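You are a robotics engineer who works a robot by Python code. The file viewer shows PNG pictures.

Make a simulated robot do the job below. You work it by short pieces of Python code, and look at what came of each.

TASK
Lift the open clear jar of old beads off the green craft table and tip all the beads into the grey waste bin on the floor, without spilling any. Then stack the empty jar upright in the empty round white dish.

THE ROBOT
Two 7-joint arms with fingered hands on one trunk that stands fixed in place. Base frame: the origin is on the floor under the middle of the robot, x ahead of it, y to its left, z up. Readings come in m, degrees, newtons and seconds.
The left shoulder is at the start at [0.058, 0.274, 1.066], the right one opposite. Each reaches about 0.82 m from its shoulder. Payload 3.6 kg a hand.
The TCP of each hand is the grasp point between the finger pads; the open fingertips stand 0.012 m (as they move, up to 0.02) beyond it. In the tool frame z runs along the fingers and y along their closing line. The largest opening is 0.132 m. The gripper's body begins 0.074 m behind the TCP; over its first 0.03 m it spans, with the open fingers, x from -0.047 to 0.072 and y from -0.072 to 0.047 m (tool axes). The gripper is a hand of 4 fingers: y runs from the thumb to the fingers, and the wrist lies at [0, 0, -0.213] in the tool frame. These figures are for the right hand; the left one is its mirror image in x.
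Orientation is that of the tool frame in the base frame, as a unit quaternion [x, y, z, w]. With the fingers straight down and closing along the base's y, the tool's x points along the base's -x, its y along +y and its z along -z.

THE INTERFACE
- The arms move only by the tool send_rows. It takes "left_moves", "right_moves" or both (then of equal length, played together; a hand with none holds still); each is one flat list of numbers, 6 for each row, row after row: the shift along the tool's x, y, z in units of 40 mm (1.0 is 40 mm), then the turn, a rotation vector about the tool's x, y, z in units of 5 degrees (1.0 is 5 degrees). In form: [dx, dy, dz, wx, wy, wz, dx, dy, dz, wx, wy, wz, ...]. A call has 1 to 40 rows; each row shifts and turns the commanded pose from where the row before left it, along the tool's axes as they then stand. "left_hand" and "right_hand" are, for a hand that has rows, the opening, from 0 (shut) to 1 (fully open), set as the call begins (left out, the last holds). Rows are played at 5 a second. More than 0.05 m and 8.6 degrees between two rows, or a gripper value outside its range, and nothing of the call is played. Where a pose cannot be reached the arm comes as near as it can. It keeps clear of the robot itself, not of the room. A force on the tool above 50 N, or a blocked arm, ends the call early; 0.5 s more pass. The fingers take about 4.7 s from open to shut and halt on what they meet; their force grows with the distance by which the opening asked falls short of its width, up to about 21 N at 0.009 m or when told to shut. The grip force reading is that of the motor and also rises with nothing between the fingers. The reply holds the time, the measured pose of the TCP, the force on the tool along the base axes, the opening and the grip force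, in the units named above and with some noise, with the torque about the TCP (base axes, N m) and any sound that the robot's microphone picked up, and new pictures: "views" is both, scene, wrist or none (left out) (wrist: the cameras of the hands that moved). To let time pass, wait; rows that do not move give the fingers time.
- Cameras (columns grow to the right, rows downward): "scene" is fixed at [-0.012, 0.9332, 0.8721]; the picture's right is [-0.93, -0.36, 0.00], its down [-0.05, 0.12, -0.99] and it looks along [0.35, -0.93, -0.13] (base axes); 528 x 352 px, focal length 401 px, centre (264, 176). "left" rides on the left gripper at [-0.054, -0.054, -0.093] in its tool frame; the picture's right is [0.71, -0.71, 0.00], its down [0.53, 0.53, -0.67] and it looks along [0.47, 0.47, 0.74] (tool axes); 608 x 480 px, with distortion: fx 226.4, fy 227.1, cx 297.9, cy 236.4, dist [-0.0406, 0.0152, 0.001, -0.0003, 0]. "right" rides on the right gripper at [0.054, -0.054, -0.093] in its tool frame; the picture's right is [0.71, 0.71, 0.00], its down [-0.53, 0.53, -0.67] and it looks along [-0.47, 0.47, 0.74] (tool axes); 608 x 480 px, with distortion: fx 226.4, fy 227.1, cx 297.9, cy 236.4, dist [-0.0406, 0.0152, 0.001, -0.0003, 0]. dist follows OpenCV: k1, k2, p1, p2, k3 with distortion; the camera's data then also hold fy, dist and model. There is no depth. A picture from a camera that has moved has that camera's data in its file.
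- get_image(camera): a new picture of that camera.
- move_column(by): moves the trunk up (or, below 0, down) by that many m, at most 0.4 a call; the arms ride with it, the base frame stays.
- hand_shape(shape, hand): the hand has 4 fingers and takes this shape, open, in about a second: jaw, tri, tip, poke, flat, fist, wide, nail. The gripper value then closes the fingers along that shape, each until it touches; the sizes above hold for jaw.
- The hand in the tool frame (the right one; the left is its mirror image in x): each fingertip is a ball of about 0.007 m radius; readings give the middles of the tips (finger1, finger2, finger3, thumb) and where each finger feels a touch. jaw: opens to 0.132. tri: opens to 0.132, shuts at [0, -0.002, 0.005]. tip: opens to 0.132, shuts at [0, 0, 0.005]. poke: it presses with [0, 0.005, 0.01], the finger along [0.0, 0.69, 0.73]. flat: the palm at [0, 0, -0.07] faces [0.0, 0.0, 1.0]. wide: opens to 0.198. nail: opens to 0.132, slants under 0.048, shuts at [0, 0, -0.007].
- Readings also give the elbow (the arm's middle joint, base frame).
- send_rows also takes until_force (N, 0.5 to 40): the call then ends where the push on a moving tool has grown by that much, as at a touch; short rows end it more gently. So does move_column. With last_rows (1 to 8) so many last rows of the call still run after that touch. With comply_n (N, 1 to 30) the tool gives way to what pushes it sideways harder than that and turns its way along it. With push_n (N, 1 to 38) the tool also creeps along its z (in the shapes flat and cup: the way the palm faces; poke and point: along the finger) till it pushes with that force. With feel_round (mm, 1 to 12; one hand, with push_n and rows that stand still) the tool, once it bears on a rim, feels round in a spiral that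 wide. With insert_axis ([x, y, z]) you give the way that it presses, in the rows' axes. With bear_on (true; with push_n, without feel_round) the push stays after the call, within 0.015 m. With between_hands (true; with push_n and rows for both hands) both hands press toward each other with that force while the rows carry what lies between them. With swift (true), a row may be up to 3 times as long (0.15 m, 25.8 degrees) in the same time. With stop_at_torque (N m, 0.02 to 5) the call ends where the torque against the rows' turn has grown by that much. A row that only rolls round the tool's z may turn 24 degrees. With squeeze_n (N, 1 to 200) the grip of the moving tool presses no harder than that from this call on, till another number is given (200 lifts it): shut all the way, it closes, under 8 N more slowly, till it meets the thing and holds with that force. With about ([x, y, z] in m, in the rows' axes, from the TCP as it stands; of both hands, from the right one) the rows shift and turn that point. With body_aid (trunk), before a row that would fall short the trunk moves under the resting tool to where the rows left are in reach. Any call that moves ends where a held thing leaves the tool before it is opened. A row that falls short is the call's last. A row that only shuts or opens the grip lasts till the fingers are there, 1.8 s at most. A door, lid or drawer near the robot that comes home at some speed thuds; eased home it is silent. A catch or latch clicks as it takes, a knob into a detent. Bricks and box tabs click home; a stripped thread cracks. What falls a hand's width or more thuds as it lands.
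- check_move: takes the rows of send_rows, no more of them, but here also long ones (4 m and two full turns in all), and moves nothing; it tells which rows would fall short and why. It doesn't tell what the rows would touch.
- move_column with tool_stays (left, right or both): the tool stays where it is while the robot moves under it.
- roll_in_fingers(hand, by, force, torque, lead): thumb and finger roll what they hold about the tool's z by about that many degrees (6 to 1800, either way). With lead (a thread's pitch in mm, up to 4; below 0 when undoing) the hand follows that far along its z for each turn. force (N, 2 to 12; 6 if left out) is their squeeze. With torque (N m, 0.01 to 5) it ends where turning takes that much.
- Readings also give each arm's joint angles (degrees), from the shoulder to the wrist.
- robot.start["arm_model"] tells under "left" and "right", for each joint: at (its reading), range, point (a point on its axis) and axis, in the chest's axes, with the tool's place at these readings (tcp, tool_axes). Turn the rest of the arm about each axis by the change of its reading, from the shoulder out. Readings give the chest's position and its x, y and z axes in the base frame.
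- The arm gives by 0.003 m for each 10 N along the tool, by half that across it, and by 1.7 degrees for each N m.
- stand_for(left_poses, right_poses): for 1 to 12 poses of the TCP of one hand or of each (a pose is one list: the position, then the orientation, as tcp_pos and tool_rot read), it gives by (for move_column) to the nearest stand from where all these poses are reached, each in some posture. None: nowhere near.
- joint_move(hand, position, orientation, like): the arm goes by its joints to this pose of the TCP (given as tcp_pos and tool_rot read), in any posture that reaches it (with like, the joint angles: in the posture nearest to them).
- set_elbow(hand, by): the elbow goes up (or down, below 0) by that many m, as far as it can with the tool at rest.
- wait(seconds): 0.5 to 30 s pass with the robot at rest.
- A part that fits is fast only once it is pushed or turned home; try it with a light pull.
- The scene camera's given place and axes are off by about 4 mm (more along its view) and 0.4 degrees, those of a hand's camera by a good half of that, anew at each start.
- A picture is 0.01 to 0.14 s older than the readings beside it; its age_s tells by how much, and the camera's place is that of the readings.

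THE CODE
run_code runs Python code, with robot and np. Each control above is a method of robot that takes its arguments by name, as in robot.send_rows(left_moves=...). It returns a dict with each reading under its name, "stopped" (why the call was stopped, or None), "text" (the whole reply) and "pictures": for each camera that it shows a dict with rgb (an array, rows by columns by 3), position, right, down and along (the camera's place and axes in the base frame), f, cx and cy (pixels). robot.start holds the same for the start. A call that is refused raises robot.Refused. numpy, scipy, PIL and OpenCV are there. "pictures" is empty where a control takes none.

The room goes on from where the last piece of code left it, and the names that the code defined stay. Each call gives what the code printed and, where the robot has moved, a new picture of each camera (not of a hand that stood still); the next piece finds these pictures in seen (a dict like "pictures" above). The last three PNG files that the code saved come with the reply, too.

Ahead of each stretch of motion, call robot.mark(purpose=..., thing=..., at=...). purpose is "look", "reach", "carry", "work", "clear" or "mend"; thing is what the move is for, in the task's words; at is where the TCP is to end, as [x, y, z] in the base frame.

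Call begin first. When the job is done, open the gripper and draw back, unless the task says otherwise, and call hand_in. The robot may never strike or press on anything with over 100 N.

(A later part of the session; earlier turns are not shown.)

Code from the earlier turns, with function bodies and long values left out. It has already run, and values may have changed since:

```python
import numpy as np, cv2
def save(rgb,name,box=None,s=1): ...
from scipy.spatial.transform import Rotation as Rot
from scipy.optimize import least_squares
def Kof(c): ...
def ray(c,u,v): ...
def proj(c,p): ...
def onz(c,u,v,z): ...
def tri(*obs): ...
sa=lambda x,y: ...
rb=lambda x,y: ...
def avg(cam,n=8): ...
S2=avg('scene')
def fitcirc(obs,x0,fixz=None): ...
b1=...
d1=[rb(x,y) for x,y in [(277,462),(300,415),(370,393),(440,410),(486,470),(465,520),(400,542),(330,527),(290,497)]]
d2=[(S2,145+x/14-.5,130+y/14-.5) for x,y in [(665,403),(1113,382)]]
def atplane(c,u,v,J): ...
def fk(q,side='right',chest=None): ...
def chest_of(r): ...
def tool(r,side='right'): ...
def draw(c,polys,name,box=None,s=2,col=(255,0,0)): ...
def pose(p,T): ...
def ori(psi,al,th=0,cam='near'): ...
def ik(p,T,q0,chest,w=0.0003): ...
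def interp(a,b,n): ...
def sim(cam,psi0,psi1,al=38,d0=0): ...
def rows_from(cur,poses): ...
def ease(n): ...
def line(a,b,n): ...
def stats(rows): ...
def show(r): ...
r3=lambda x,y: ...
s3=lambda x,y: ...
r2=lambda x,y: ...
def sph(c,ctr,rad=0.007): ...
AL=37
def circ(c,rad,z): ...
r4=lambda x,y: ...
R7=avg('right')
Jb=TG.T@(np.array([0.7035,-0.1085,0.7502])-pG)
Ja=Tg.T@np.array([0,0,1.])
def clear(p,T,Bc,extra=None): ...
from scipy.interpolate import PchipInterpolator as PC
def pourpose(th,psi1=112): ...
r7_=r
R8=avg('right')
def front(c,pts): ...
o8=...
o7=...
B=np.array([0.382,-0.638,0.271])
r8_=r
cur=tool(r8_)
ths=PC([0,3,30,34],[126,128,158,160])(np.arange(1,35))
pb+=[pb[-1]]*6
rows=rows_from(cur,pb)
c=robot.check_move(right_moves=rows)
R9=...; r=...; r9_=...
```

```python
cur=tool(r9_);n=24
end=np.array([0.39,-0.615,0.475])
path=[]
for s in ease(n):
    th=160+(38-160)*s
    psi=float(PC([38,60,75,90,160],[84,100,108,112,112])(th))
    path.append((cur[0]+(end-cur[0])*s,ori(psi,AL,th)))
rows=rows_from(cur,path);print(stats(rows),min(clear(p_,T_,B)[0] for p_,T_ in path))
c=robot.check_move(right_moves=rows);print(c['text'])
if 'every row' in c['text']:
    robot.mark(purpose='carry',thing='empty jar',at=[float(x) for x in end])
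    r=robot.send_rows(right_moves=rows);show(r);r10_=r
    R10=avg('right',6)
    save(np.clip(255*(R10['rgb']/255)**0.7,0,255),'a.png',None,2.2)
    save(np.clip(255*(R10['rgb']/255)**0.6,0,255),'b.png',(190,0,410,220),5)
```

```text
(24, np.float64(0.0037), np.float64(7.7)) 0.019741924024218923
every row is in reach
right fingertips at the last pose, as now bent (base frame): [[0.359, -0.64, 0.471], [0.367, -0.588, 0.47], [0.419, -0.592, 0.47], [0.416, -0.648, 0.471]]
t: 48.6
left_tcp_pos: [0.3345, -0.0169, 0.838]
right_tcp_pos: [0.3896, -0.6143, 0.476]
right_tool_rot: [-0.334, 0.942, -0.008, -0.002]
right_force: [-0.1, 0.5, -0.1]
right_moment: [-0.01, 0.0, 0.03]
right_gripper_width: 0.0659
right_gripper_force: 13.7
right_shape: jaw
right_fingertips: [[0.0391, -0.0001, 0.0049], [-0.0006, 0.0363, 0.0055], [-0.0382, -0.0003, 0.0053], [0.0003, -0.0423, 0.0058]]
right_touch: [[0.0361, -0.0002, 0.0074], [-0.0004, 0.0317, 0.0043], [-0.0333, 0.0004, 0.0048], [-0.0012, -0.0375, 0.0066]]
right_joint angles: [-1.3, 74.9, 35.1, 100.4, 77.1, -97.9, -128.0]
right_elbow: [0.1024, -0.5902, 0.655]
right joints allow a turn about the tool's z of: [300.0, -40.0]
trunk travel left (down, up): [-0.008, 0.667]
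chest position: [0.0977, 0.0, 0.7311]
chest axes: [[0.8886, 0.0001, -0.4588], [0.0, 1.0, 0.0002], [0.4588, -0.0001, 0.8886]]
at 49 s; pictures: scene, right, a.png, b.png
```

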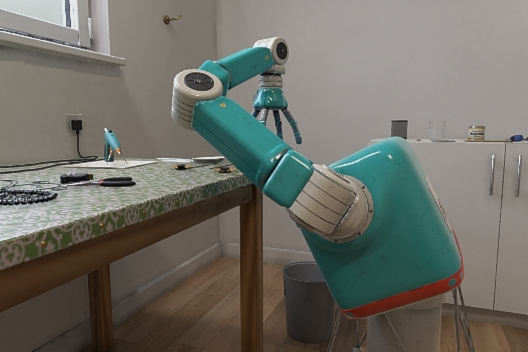

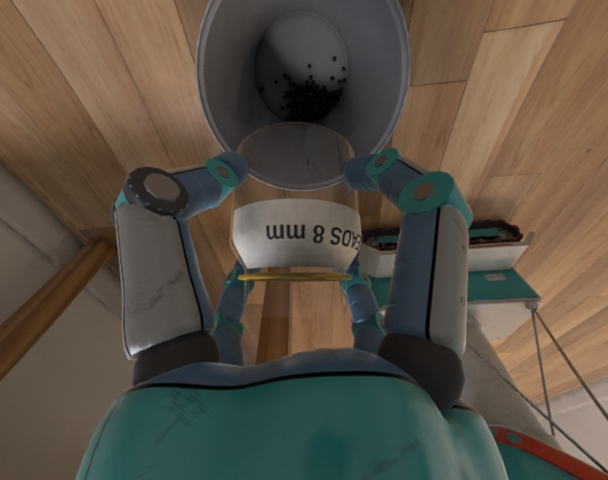

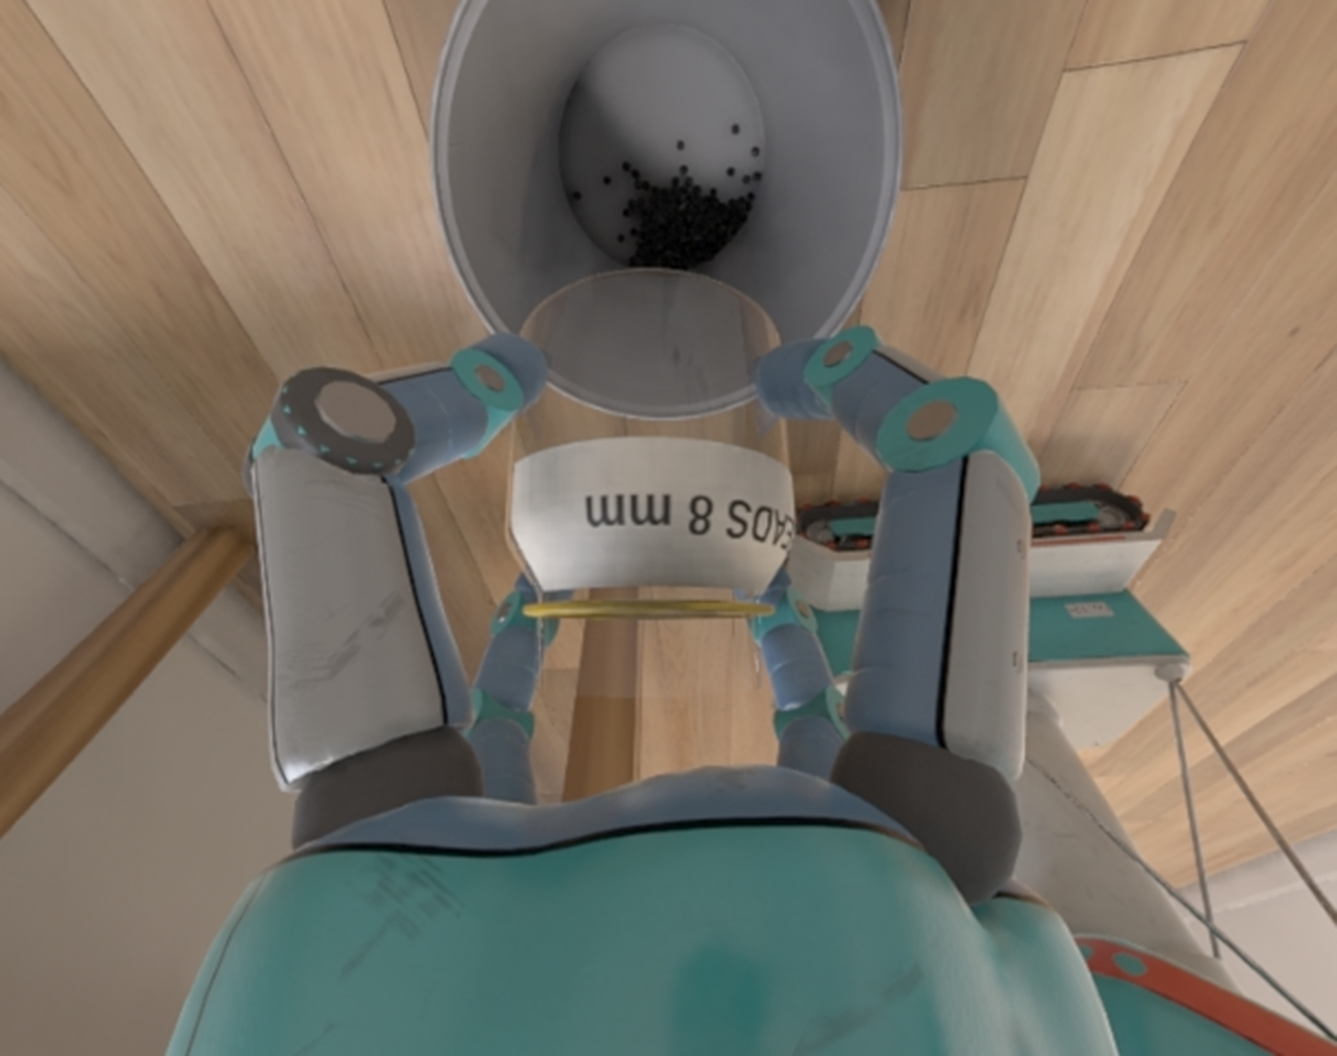

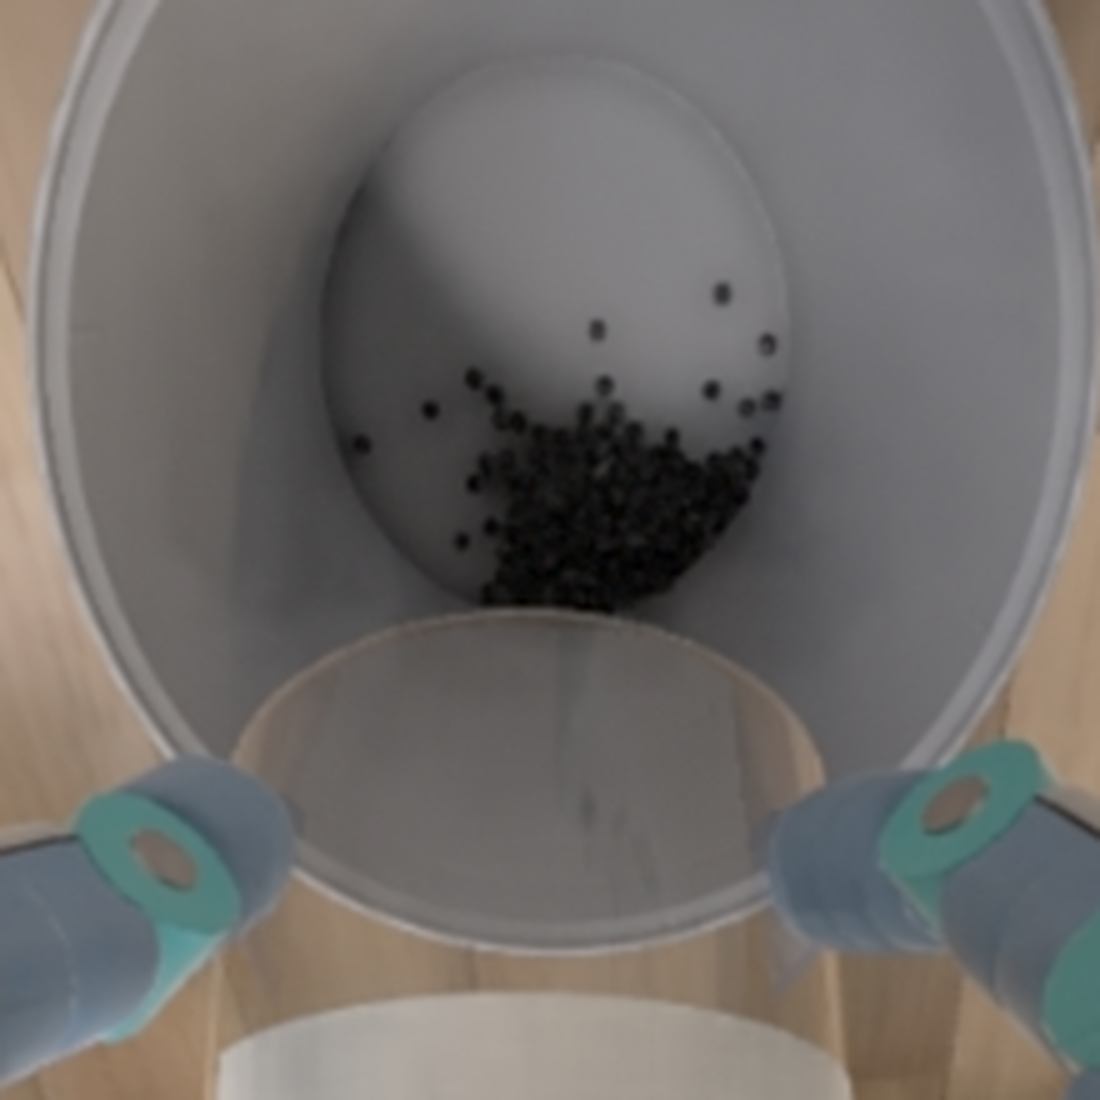

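```python
robot.mark(purpose='carry',thing='empty jar',at=[0.39,-0.614,0.786])
r=robot.move_column(by=0.31);show(r);r11_=r
print('dish',fitcirc(d1,[0.62,-0.22,0.76,0.05],0.767))
```

```text
t: 53.0
left_tcp_pos: [0.3337, -0.0171, 1.1482]
right_tcp_pos: [0.3893, -0.6151, 0.7844]
right_tool_rot: [-0.335, 0.942, -0.007, 0.0]
right_force: [0.2, -0.7, -0.6]
right_moment: [0.0, 0.04, -0.02]
right_gripper_width: 0.0659
right_gripper_force: 14.0
right_shape: jaw
right_fingertips: [[0.0391, -0.0001, 0.0049], [-0.0006, 0.0363, 0.0055], [-0.0382, -0.0003, 0.0053], [0.0003, -0.0423, 0.0058]]
right_touch: [[0.0365, -0.0008, 0.0073], [-0.0004, 0.0322, 0.0048], [-0.0345, -0.0007, 0.0052], [-0.0002, -0.0376, 0.0066]]
right_joint angles: [13.1, 78.3, -2.1, 85.8, 77.2, -94.6, -129.1]
right_elbow: [0.0966, -0.5832, 0.9761]
trunk travel left (down, up): [-0.318, 0.357]
chest position: [0.0184, -0.0007, 1.041]
chest axes: [[0.9965, 0.0, -0.0834], [0.0, 1.0, 0.0002], [0.0834, -0.0002, 0.9965]]
dish (array([ 0.6186, -0.2193,  0.7677,  0.0521]), array([ 0.16,  0.11, -0.15, -0.13,  0.03,  0.26, -0.11, -0.36,  0.05]))
at 53 s; pictures: scene, right, left
```

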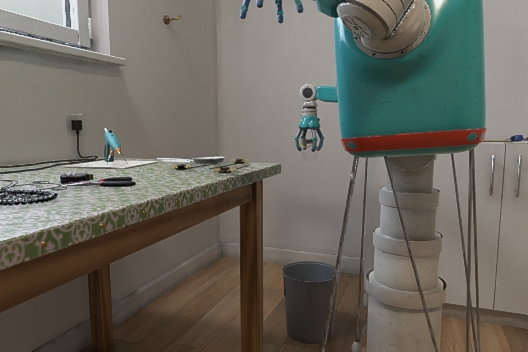

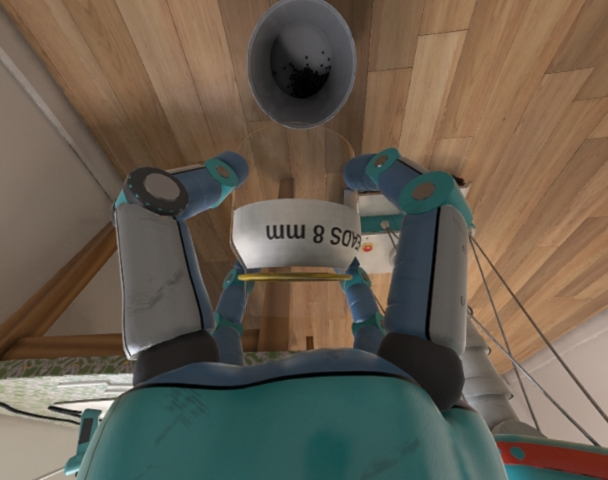

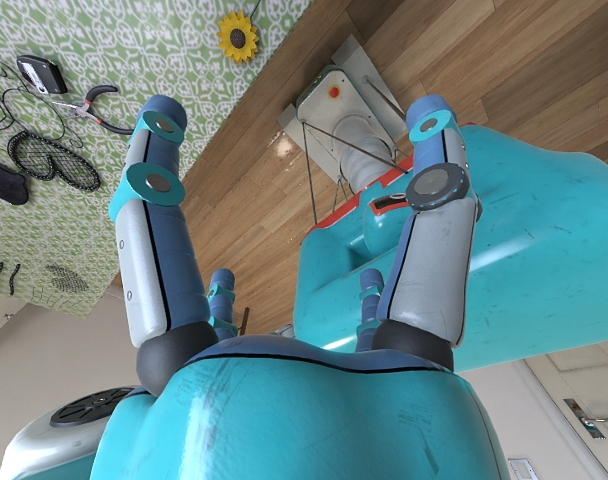

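```python
cur=tool(r11_);n=20
D=np.array([0.620,-0.218])
Td=ori(40,AL)
end=np.r_[D,0.792]-Td@Jb
path=[]
for s in ease(n):
    pp=cur[0]+(end-cur[0])*s
    pp[2]+=0.055*4*s*(1-s)
    path.append((pp,ori(84+(40-84)*s,AL,38*(1-s)**1.3)))
rows=rows_from(cur,path);print(stats(rows),end)
c=robot.check_move(right_moves=rows);print(c['text'])
if 'every row' in c['text']:
    robot.mark(purpose='carry',thing='empty jar',at=[float(x) for x in end])
    r=robot.send_rows(right_moves=rows);show(r);r12_=r
    R12=avg('right',6);S12=avg('scene',6)
    save(R12['rgb'],'a.png',(160,0,440,220),4.5)
    save(S12['rgb'],'b.png',(165,100,265,180),12)
```

```text
(20, np.float64(0.0346), np.float64(4.5)) [ 0.6202 -0.2186  0.8338]
every row is in reach
right fingertips at the last pose, as now bent (base frame): [[0.589, -0.211, 0.812], [0.623, -0.185, 0.844], [0.658, -0.225, 0.845], [0.625, -0.256, 0.811]]
t: 57.4
left_tcp_pos: [0.3334, -0.0175, 1.1482]
right_tcp_pos: [0.6233, -0.2195, 0.8323]
right_tool_rot: [0.042, 0.948, 0.212, 0.233]
right_force: [-0.2, 0.4, 0.8]
right_moment: [0.02, 0.0, 0.0]
right_gripper_width: 0.0659
right_gripper_force: 13.9
right_shape: jaw
right_fingertips: [[0.0391, -0.0001, 0.0049], [-0.0006, 0.0363, 0.0055], [-0.0382, -0.0003, 0.0053], [0.0003, -0.0423, 0.0058]]
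right_touch: [[0.0357, 0.0003, 0.0066], [-0.0004, 0.0317, 0.0054], [-0.0341, 0.0003, 0.0051], [-0.0002, -0.0377, 0.0071]]
right_joint angles: [51.0, 39.9, -23.4, 88.0, 59.4, -77.2, -50.4]
right_elbow: [0.289, -0.433, 0.9029]
right joints allow a turn about the tool's z of: [270.0, -130.0]
trunk travel left (down, up): [-0.318, 0.357]
chest position: [0.0187, -0.0005, 1.0413]
chest axes: [[0.9965, 0.0, -0.0835], [0.0, 1.0, 0.0], [0.0835, 0.0, 0.9965]]
at 57 s; pictures: scene, right, a.png, b.png
```

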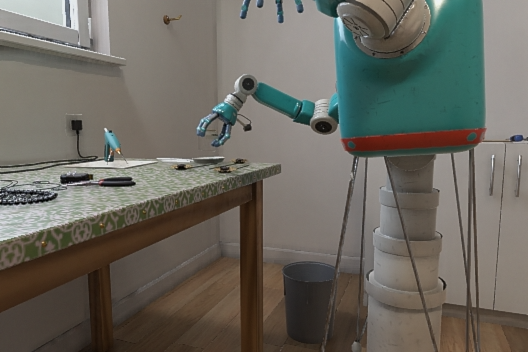

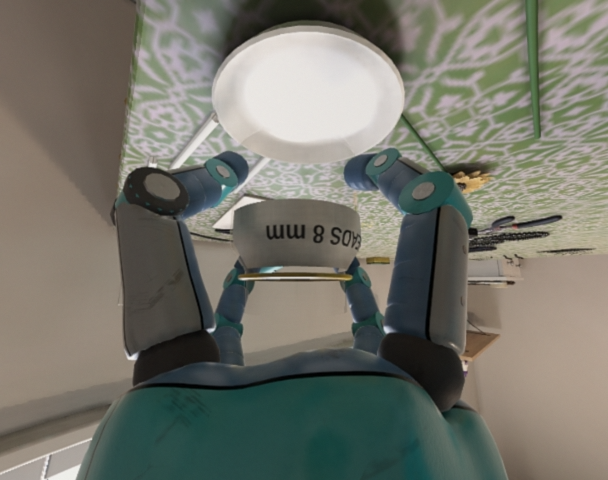

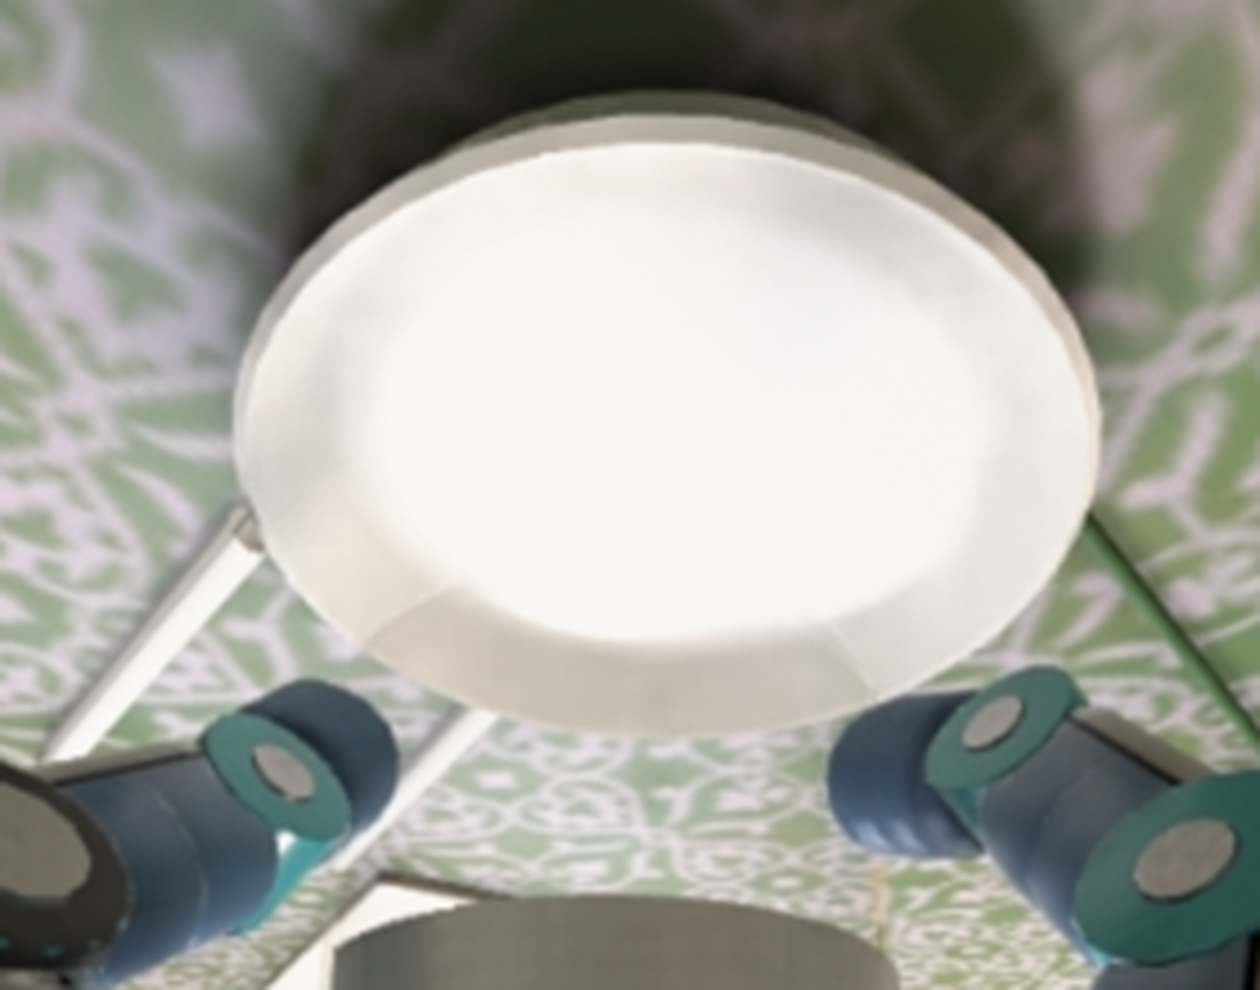

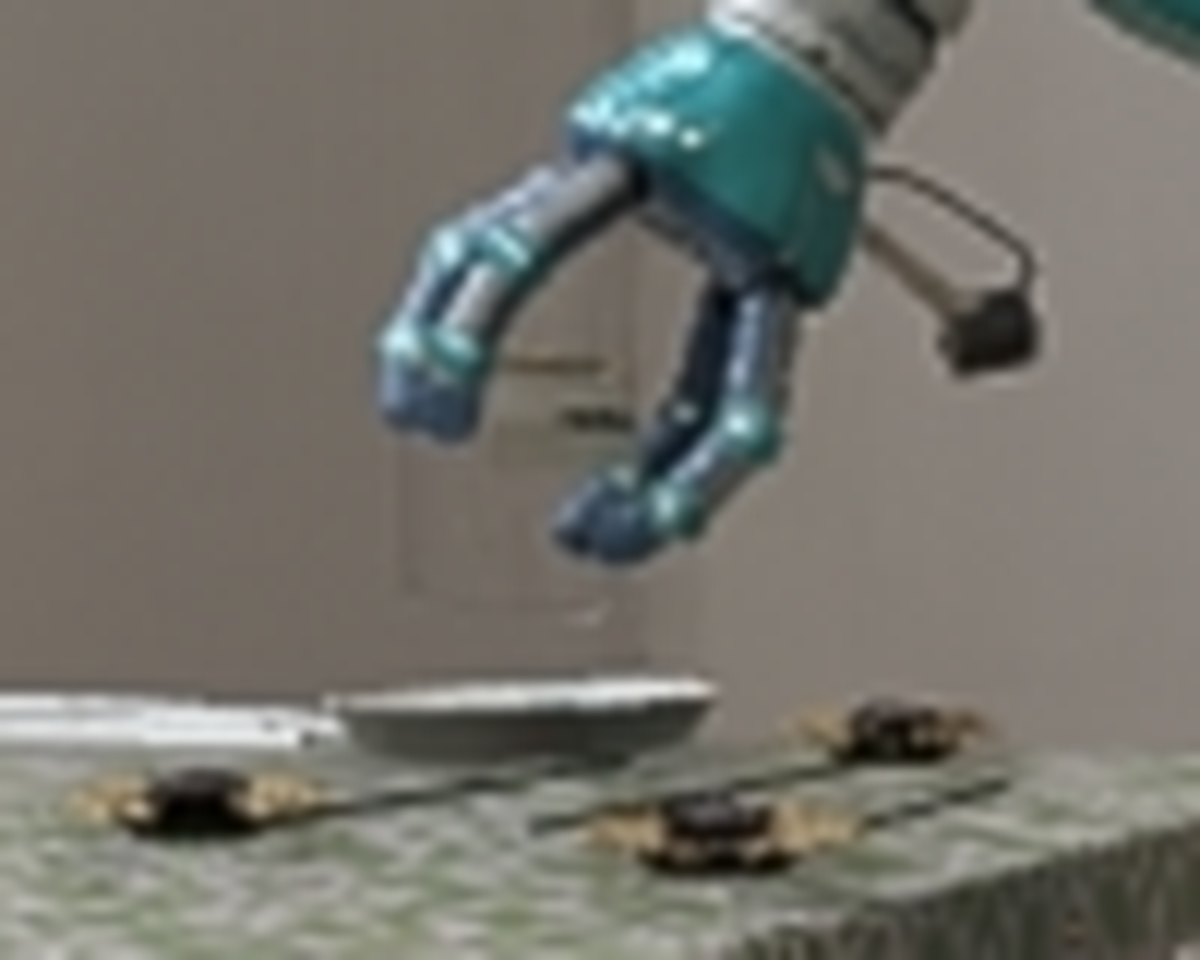

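```python
r12=lambda x,y:(R12,160+x/4.5-.5,y/4.5-.5)
rim=[r12(x,y) for x,y in [(243,440),(275,330),(370,225),(500,166),(660,143),(820,166),(960,232),(1060,335),(1093,450),(1060,570),(960,660),(820,718),(660,735),(500,712),(370,648),(275,550)]]
print(fitcirc(rim+d1,[0.62,-0.216,0.767,0.052]))
for z in [.765,.768,.771]: print(z,fitcirc(rim,[0.62,-0.216,z,0.052],z)[0])
p,T=tool(r12_);print('jar bottom',p+T@Jb,'axis',T@Ja)
# jar base in the hand picture over the bin
p10,T10=tool(r10_)
cc=dict(R10)
for k in ['right','down','along']: cc[k]=T@T10.T@R10[k]
cc['position']=p+T@T10.T@(R10['position']-p10)
jb=[(cc,190+x/5-.5,y/5-.5) for x,y in [(232,760),(280,695),(380,635),(530,608),(680,635),(780,700),(824,770)]]
for z in [.79,.793,.796]: print(z,fitcirc(jb,[0.62,-0.216,z,0.033],z)[0])
print(cc['position'],R12['position'])
```

```text
(array([ 0.6187, -0.2175,  0.7721,  0.0501]), array([ 1.69,  2.07,  1.96,  0.05, -1.54, -2.69, -2.54, -0.11,  2.51,  4.01,  1.52, -0.8 , -2.71, -3.08, -3.11, -0.81,  1.3 ,  2.44,  2.31,  1.92,  0.65,
       -0.67, -1.38, -1.26, -0.01]))
0.765 [ 0.6254 -0.2113  0.765   0.0541]
0.768 [ 0.6226 -0.2139  0.768   0.0525]
0.771 [ 0.6197 -0.2165 -0.243   0.0508]
jar bottom [ 0.623  -0.2191  0.7905] axis [0.0025 0.0044 1.    ]
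0.79 [ 0.6298 -0.2164  0.8381  0.0344]
0.793 [ 0.6258 -0.2197  0.793   0.0329]
0.796 [ 0.6217 -0.2231  0.796   0.0315]
[ 0.5338 -0.2948  0.8611] [ 0.5338 -0.295   0.8621]
at 57 s; pictures: none, as the robot has not moved
```

```python
fl=[r12(x,y) for x,y in [(370,430),(400,310),(500,235),(660,205),(820,235),(940,315),(985,430),(955,545),(830,620),(660,645),(520,618),(415,540)]]
for z in [.754,.757,.760]: print(z,fitcirc(fl,[0.62,-0.216,z,0.04],z))
ob=[r12(x,y) for x,y in [(470,140),(560,104),(660,89),(760,98),(850,125),(900,152)]]
for z in [.751,.754]: print(z,fitcirc(ob,[0.62,-0.216,z,0.04],z))
```

```text
0.754 (array([ 0.6249, -0.2097,  0.7539,  0.0414]), array([ 0.73,  3.83,  1.73, -2.17, -3.47, -0.94,  1.97,  4.7 , -0.22, -3.18, -2.83, -1.99]))
0.757 (array([ 0.6224, -0.2121,  0.757 ,  0.0402]), array([ 0.72,  3.83,  1.73, -2.17, -3.46, -0.94,  1.98,  4.7 , -0.22, -3.18, -2.83, -1.99]))
0.76 (array([ 0.6199, -0.2144,  0.76  ,  0.0391]), array([ 0.73,  3.84,  1.73, -2.17, -3.47, -0.94,  1.97,  4.7 , -0.22, -3.18, -2.83, -1.98]))
0.751 (array([ 0.6268, -0.2102,  0.7199,  0.0501]), array([-0.07,  0.1 ,  0.11, -0.22,  0.02,  0.06]))
0.754 (array([ 0.6243, -0.2124,  0.754 ,  0.0488]), array([-0.08,  0.1 ,  0.12, -0.21,  0.02,  0.05]))
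at 57 s; pictures: none, as the robot has not moved
```

```python
cur=tool(r12_)
xy=np.array([0.6193,-0.2137])
zs=[0.830,0.826,0.821,0.816,0.811,0.807,0.804,0.802]+list(np.arange(0.8005,0.7895,-0.0012))
path=[]
for i,z in enumerate(zs):
    s=min(1,(i+1)/5)
    path.append((np.r_[cur[0][:2]+(xy-cur[0][:2])*s,z],Td))
robot.mark(purpose='carry',thing='empty jar into the round white dish',at=[0.619,-0.214,0.796])
r=robot.send_rows(right_moves=rows_from(cur,path),until_force=3);show(r);r13_=r;print(r['stopped'])
R13=avg('right',6);S13=avg('scene',6)
save(R13['rgb'],'a.png',(150,50,450,320),4)
save(S13['rgb'],'b.png',(165,100,265,180),12)
```

```text
t: 60.7
left_tcp_pos: [0.3333, -0.0175, 1.1482]
right_tcp_pos: [0.618, -0.2142, 0.7996]
right_tool_rot: [0.042, 0.948, 0.212, 0.233]
right_force: [-0.3, -0.4, 0.9]
right_moment: [0.0, 0.02, 0.02]
right_gripper_width: 0.0658
right_gripper_force: 14.1
right_shape: jaw
right_fingertips: [[0.0391, -0.0001, 0.0049], [-0.0006, 0.0363, 0.0055], [-0.0382, -0.0003, 0.0053], [0.0003, -0.0423, 0.0058]]
right_touch: [[0.0354, -0.0004, 0.0071], [-0.0002, 0.0327, 0.0049], [-0.0352, 0.0004, 0.004], [0.0001, -0.0377, 0.0066]]
right_joint angles: [47.9, 38.5, -24.9, 88.0, 57.2, -73.8, -50.8]
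right_elbow: [0.2779, -0.4314, 0.8884]
right joints allow a turn about the tool's z of: [270.0, -130.0]
trunk travel left (down, up): [-0.318, 0.358]
chest position: [0.0186, -0.0005, 1.0413]
chest axes: [[0.9965, 0.0, -0.0834], [0.0, 1.0, 0.0], [0.0834, 0.0, 0.9965]]
stopped in row 14 (right hand): the force on the tool changed by as much as was asked; the commanded pose now lies on the row's line, as far along as the tool got
stopped in row 14 (right hand): the force on the tool changed by as much as was asked; the commanded pose now lies on the row's line, as far along as the tool got
at 61 s; pictures: scene, right, a.png, b.png
```

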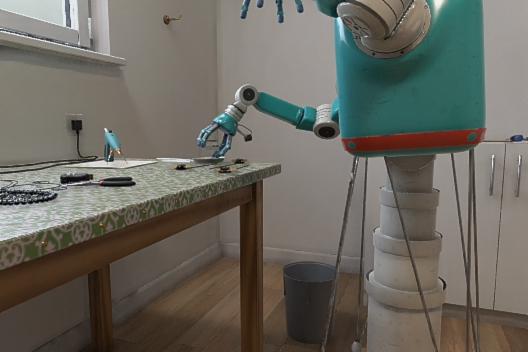

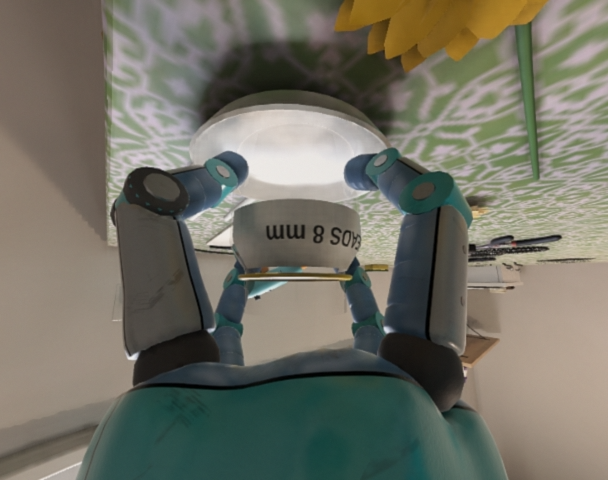

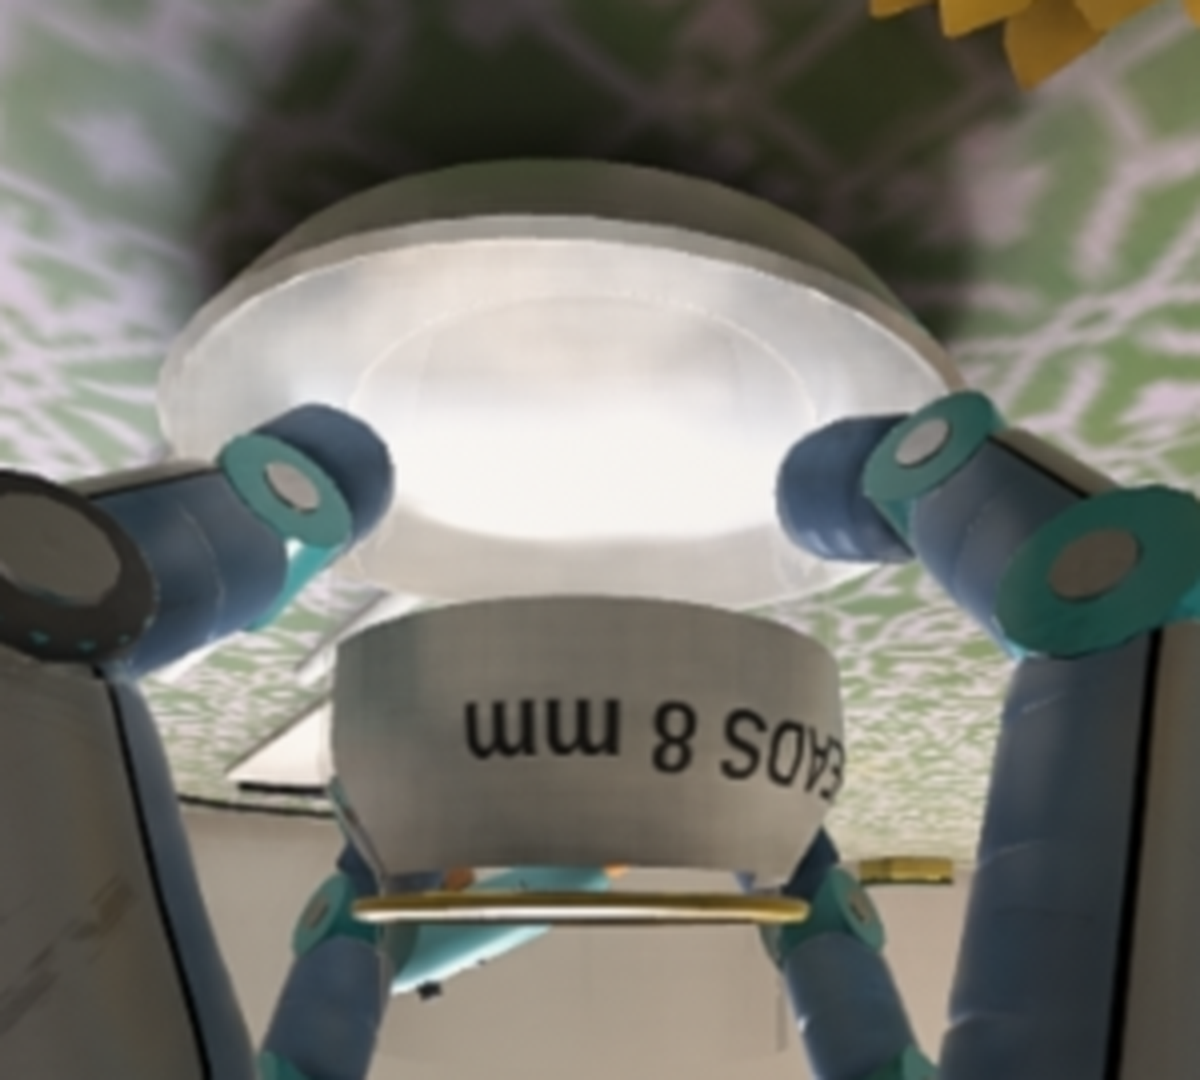

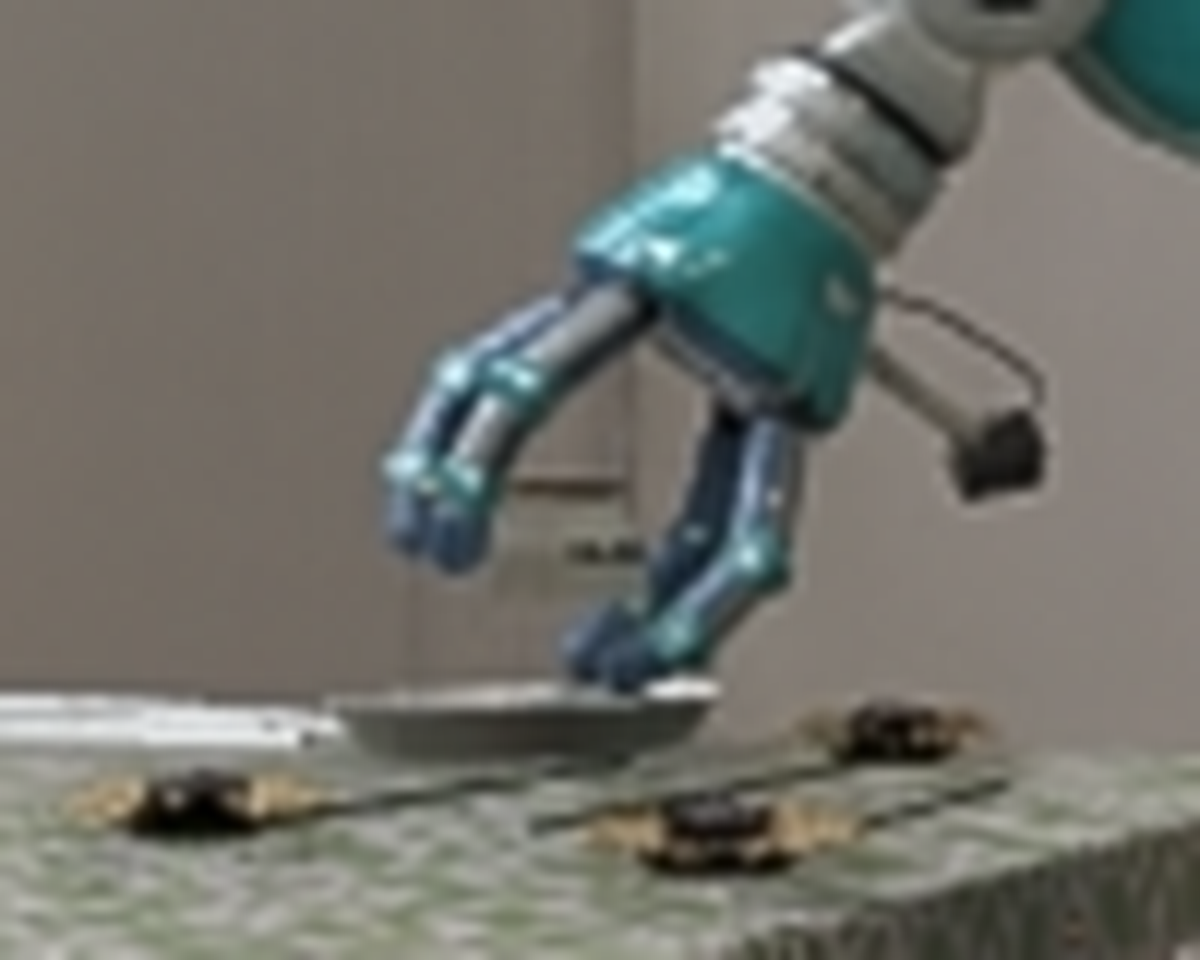

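```python
r13=lambda x,y:(R13,150+x/4-.5,50+y/4-.5)
ob2=[r13(x,y) for x,y in [(280,240),(350,197),(450,168),(560,158),(680,172),(780,213),(850,270)]]
print('outer base',fitcirc(ob+ob2,[0.62,-0.216,0.752,0.047]))
rim2=[r13(x,y) for x,y in [(168,400),(215,330),(320,274),(440,244),(560,238),(700,256),(820,303),(930,385),(420,594),(720,606),(850,572)]]
print('rim',fitcirc(rim+rim2,[0.62,-0.216,0.768,0.052]))
jb2=[r13(x,y) for x,y in [(352,400),(385,348),(470,310),(580,295),(690,313),(775,360),(812,410)]]
for z in [.758,.760,.762]: print('jar',z,fitcirc(jb2,[0.62,-0.216,z,0.033],z)[0])
fl2=[r13(x,y) for x,y in [(410,508),(480,533),(580,543),(690,537),(770,515)]]
print('flat',fitcirc(fl+fl2,[0.62,-0.216,0.757,0.04]))
```

```text
outer base (array([ 0.6226, -0.2157,  0.7546,  0.0461]), array([-1.52, -1.16, -0.63, -0.12,  1.18,  1.96,  1.19,  0.8 ,  0.16,  0.24,  0.37, -0.68, -1.77]))
rim (array([ 0.6221, -0.2153,  0.7687,  0.0518]), array([ 0.64,  0.98,  1.1 , -0.44, -1.55, -2.14, -1.4 ,  1.47,  4.12,  5.29,  2.4 , -0.27, -2.45, -3.08, -3.41, -1.54,  2.36,  2.2 ,  1.06,  0.78,  0.1 ,
       -0.95, -3.28, -2.83, -4.17, -1.89,  0.05]))
jar 0.758 [ 0.6233 -0.2126  0.7502  0.0333]
jar 0.76 [ 0.6206 -0.2148  0.7629  0.0323]
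jar 0.762 [ 0.6178 -0.217   0.762   0.0314]
flat (array([ 0.626 , -0.2086,  0.7527,  0.0419]), array([ 0.82,  3.93,  1.8 , -2.15, -3.52, -1.06,  1.84,  4.59, -0.29, -3.21, -2.82, -1.94, -0.47, -0.1 , -0.67,  0.28,  1.07]))
at 61 s; pictures: none, as the robot has not moved
```

```python
robot.mark(purpose='clear',thing='empty jar',at=[0.565,-0.258,0.945])
r=robot.send_rows(right_moves=[0.0]*6*3,right_hand=0.63);show(r);r14_=r
R14=avg('right',4)
save(R14['rgb'],'a.png',(150,50,450,320),4)
```

```text
t: 62.2
left_tcp_pos: [0.3333, -0.0176, 1.1483]
right_tcp_pos: [0.6182, -0.2144, 0.7997]
right_tool_rot: [0.042, 0.948, 0.212, 0.233]
right_force: [1.5, 0.1, 0.7]
right_mean force: [0.22, -0.07, 0.55]
right_moment: [0.0, -0.02, 0.01]
right_gripper_width: 0.0831
right_gripper_force: 0.1
right_shape: jaw
right_fingertips: [[0.0466, 0.0003, 0.0054], [0.0001, 0.048, 0.006], [-0.0485, 0.0006, 0.0063], [-0.0004, -0.049, 0.0051]]
right_touch: [[0.0554, -0.0023, 0.0046], -, -, -]
right_joint angles: [47.9, 38.5, -24.8, 88.0, 57.2, -73.8, -50.8]
right_elbow: [0.2779, -0.4314, 0.8884]
right joints allow a turn about the tool's z of: [270.0, -130.0]
trunk travel left (down, up): [-0.318, 0.358]
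chest position: [0.0186, -0.0005, 1.0413]
chest axes: [[0.9965, 0.0, -0.0834], [0.0, 1.0, 0.0], [0.0834, 0.0, 0.9965]]
at 62 s; pictures: scene, right, a.png
```

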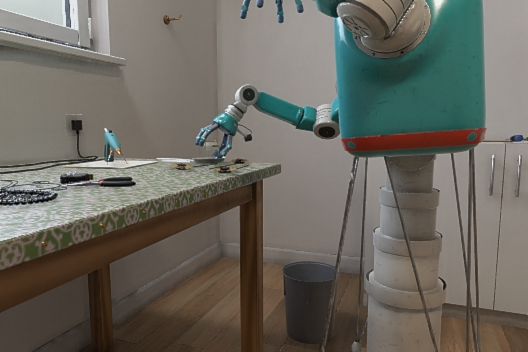

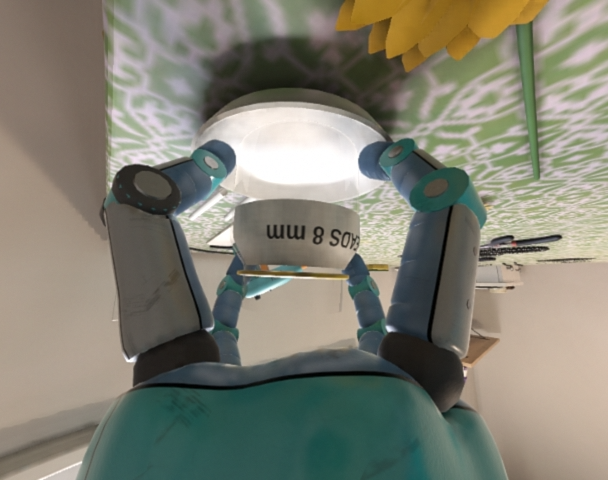

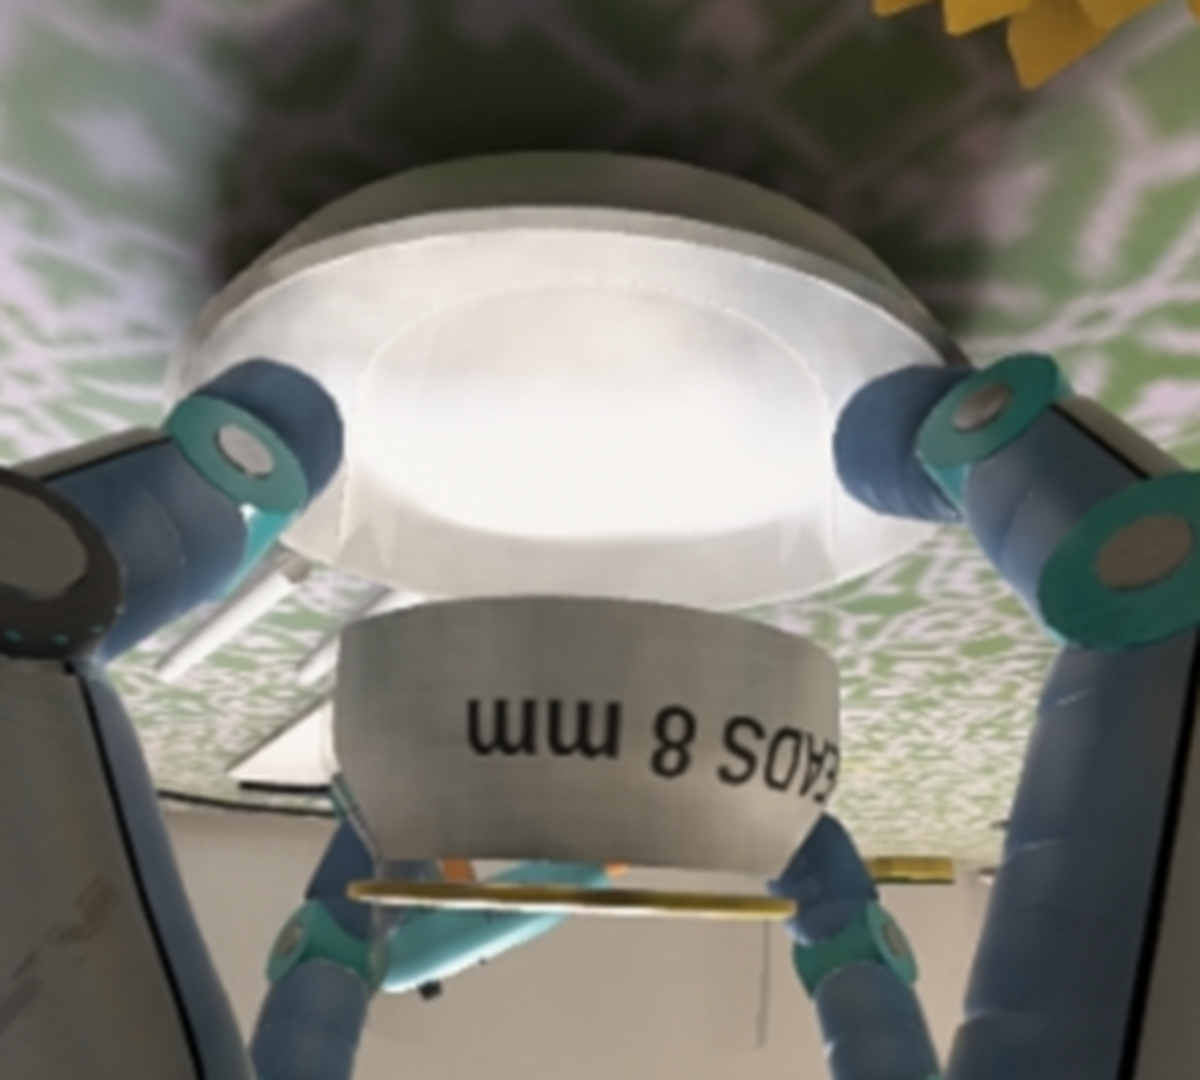

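```python
def fit3(obs,x0):
    th=np.linspace(0,2*np.pi,2000)
    def res(x):
        Rm=Rot.from_rotvec([x[4]-1,x[5]-1,0]).as_matrix()
        pts=x[:3]+x[3]*np.stack([np.cos(th),np.sin(th),0*th],1)@Rm.T
        cache={};r=[]
        for c,u,v in obs:
            if id(c) not in cache: cache[id(c)]=proj(c,pts)
            uv=cache[id(c)];i=min(np.argmin(np.linalg.norm(uv-[u,v],axis=1)),len(th)-2)
            t=uv[i+1]-uv[i];t/=np.linalg.norm(t);e=np.array([u,v])-uv[i];r.append(t[0]*e[1]-t[1]*e[0])
        return r
    s=least_squares(res,list(x0)+[1,1],diff_step=1e-4)
    nrm=Rot.from_rotvec([s.x[4]-1,s.x[5]-1,0]).as_matrix()[:,2]
    return s.x[:4],nrm,round(np.degrees(np.arccos(nrm[2])),1),round(float(np.std(s.fun)),2)
print('dish rim',fit3(rim+rim2,[0.62,-0.216,0.768,0.052]))
print('dish rim before touch',fit3(rim+d1+d2,[0.62,-0.216,0.768,0.052]))
print('stem',onz(*rb(635,582),.752),onz(*rb(487,462),.752),onz(*r12(1095,520),.752),onz(*r12(1255,735),.752),' other stem',onz(*rb(640,312),.752),onz(*rb(895,512),.757))
save(np.clip(255*(S2['rgb']/255)**0.6,0,255),'a.png',(185,148,235,172),24)
```

```text
dish rim (array([ 0.6237, -0.2133,  0.7665,  0.0538]), array([ 0.0623, -0.0102,  0.998 ]), np.float64(3.6), 0.95)
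dish rim before touch (array([ 0.6237, -0.2129,  0.7662,  0.0541]), array([ 0.066 , -0.0042,  0.9978]), np.float64(3.8), 1.04)
stem [ 0.5961 -0.0531  0.752 ] [ 0.5871 -0.1775  0.752 ] [ 0.5893 -0.1555  0.752 ] [ 0.5969 -0.0672  0.752 ]  other stem [ 0.4681 -0.1924  0.752 ] [ 0.4565 -0.0012  0.757 ]
at 62 s; pictures: a.png
```

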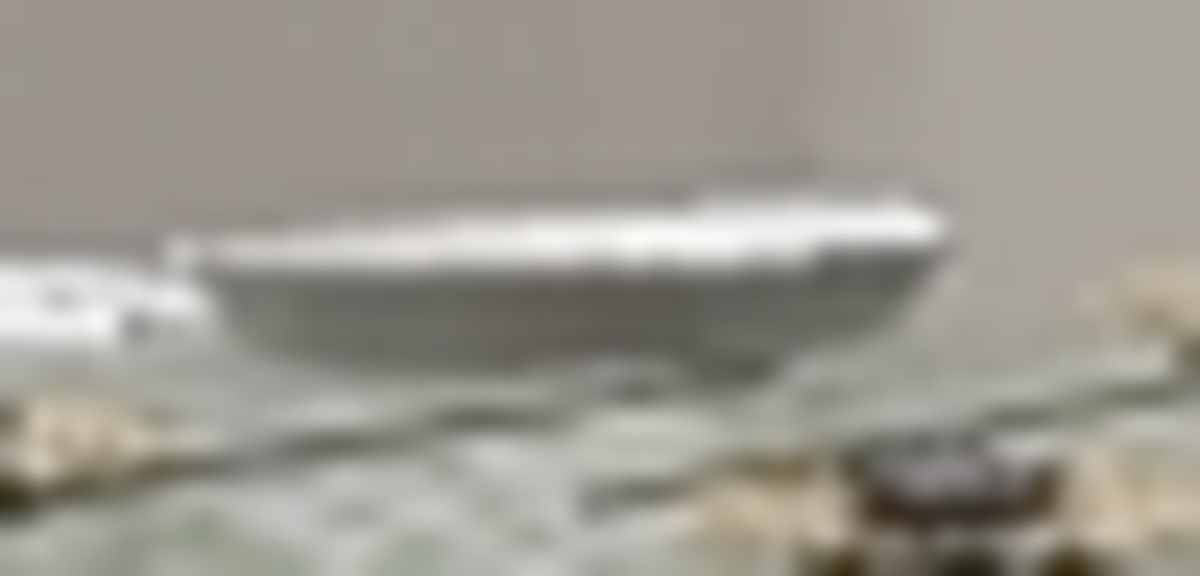

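```python
cur=tool(r14_)
dz=[.007,.017,.029,.043,.058,.074,.090,.105,.118,.129,.137,.142,.145]
bk=[0,0,0,0,.002,.007,.015,.026,.039,.051,.061,.067,.070]
f=np.array([np.cos(np.radians(40)),np.sin(np.radians(40)),0])
path=[(cur[0]+np.array([0.06*min(z,.04),0,z])-b*f,Td) for z,b in zip(dz,bk)]
robot.mark(purpose='clear',thing='empty jar',at=[float(x) for x in path[-1][0]])
r=robot.send_rows(right_moves=rows_from(cur,path),right_hand=1.0);show(r);r15_=r
R15=avg('right',6);S15=avg('scene',8)
save(R15['rgb'],'a.png',(190,0,420,180),5)
save(np.vstack([S2['rgb'][120:182,90:290],S15['rgb'][120:182,90:290]]),'b.png',None,7)
save(np.clip(255*(np.vstack([S2['rgb'][245:352,150:400],S15['rgb'][245:352,150:400]])/255)**0.7,0,255),'c.png',None,5)
```

```text
t: 65.1
left_tcp_pos: [0.3333, -0.0175, 1.1483]
right_tcp_pos: [0.5681, -0.2591, 0.9427]
right_tool_rot: [0.044, 0.946, 0.218, 0.234]
right_force: [0.4, -0.8, 0.0]
right_moment: [-0.02, 0.0, 0.0]
right_gripper_width: 0.1318
right_gripper_force: 0.0
right_shape: jaw
right_fingertips: [[0.0728, -0.0006, 0.0053], [-0.0001, 0.073, 0.0048], [-0.0719, 0.0006, 0.0049], [-0.0002, -0.0733, 0.0057]]
right_joint angles: [53.0, 50.6, -14.1, 101.8, 70.6, -90.0, -43.4]
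right_elbow: [0.2729, -0.4785, 0.9454]
right joints allow a turn about the tool's z of: [230.0, -130.0]
trunk travel left (down, up): [-0.318, 0.358]
chest position: [0.0186, -0.0005, 1.0413]
chest axes: [[0.9965, 0.0, -0.0834], [0.0, 1.0, 0.0], [0.0834, 0.0, 0.9965]]
at 65 s; pictures: scene, right, a.png, b.png, c.png
```

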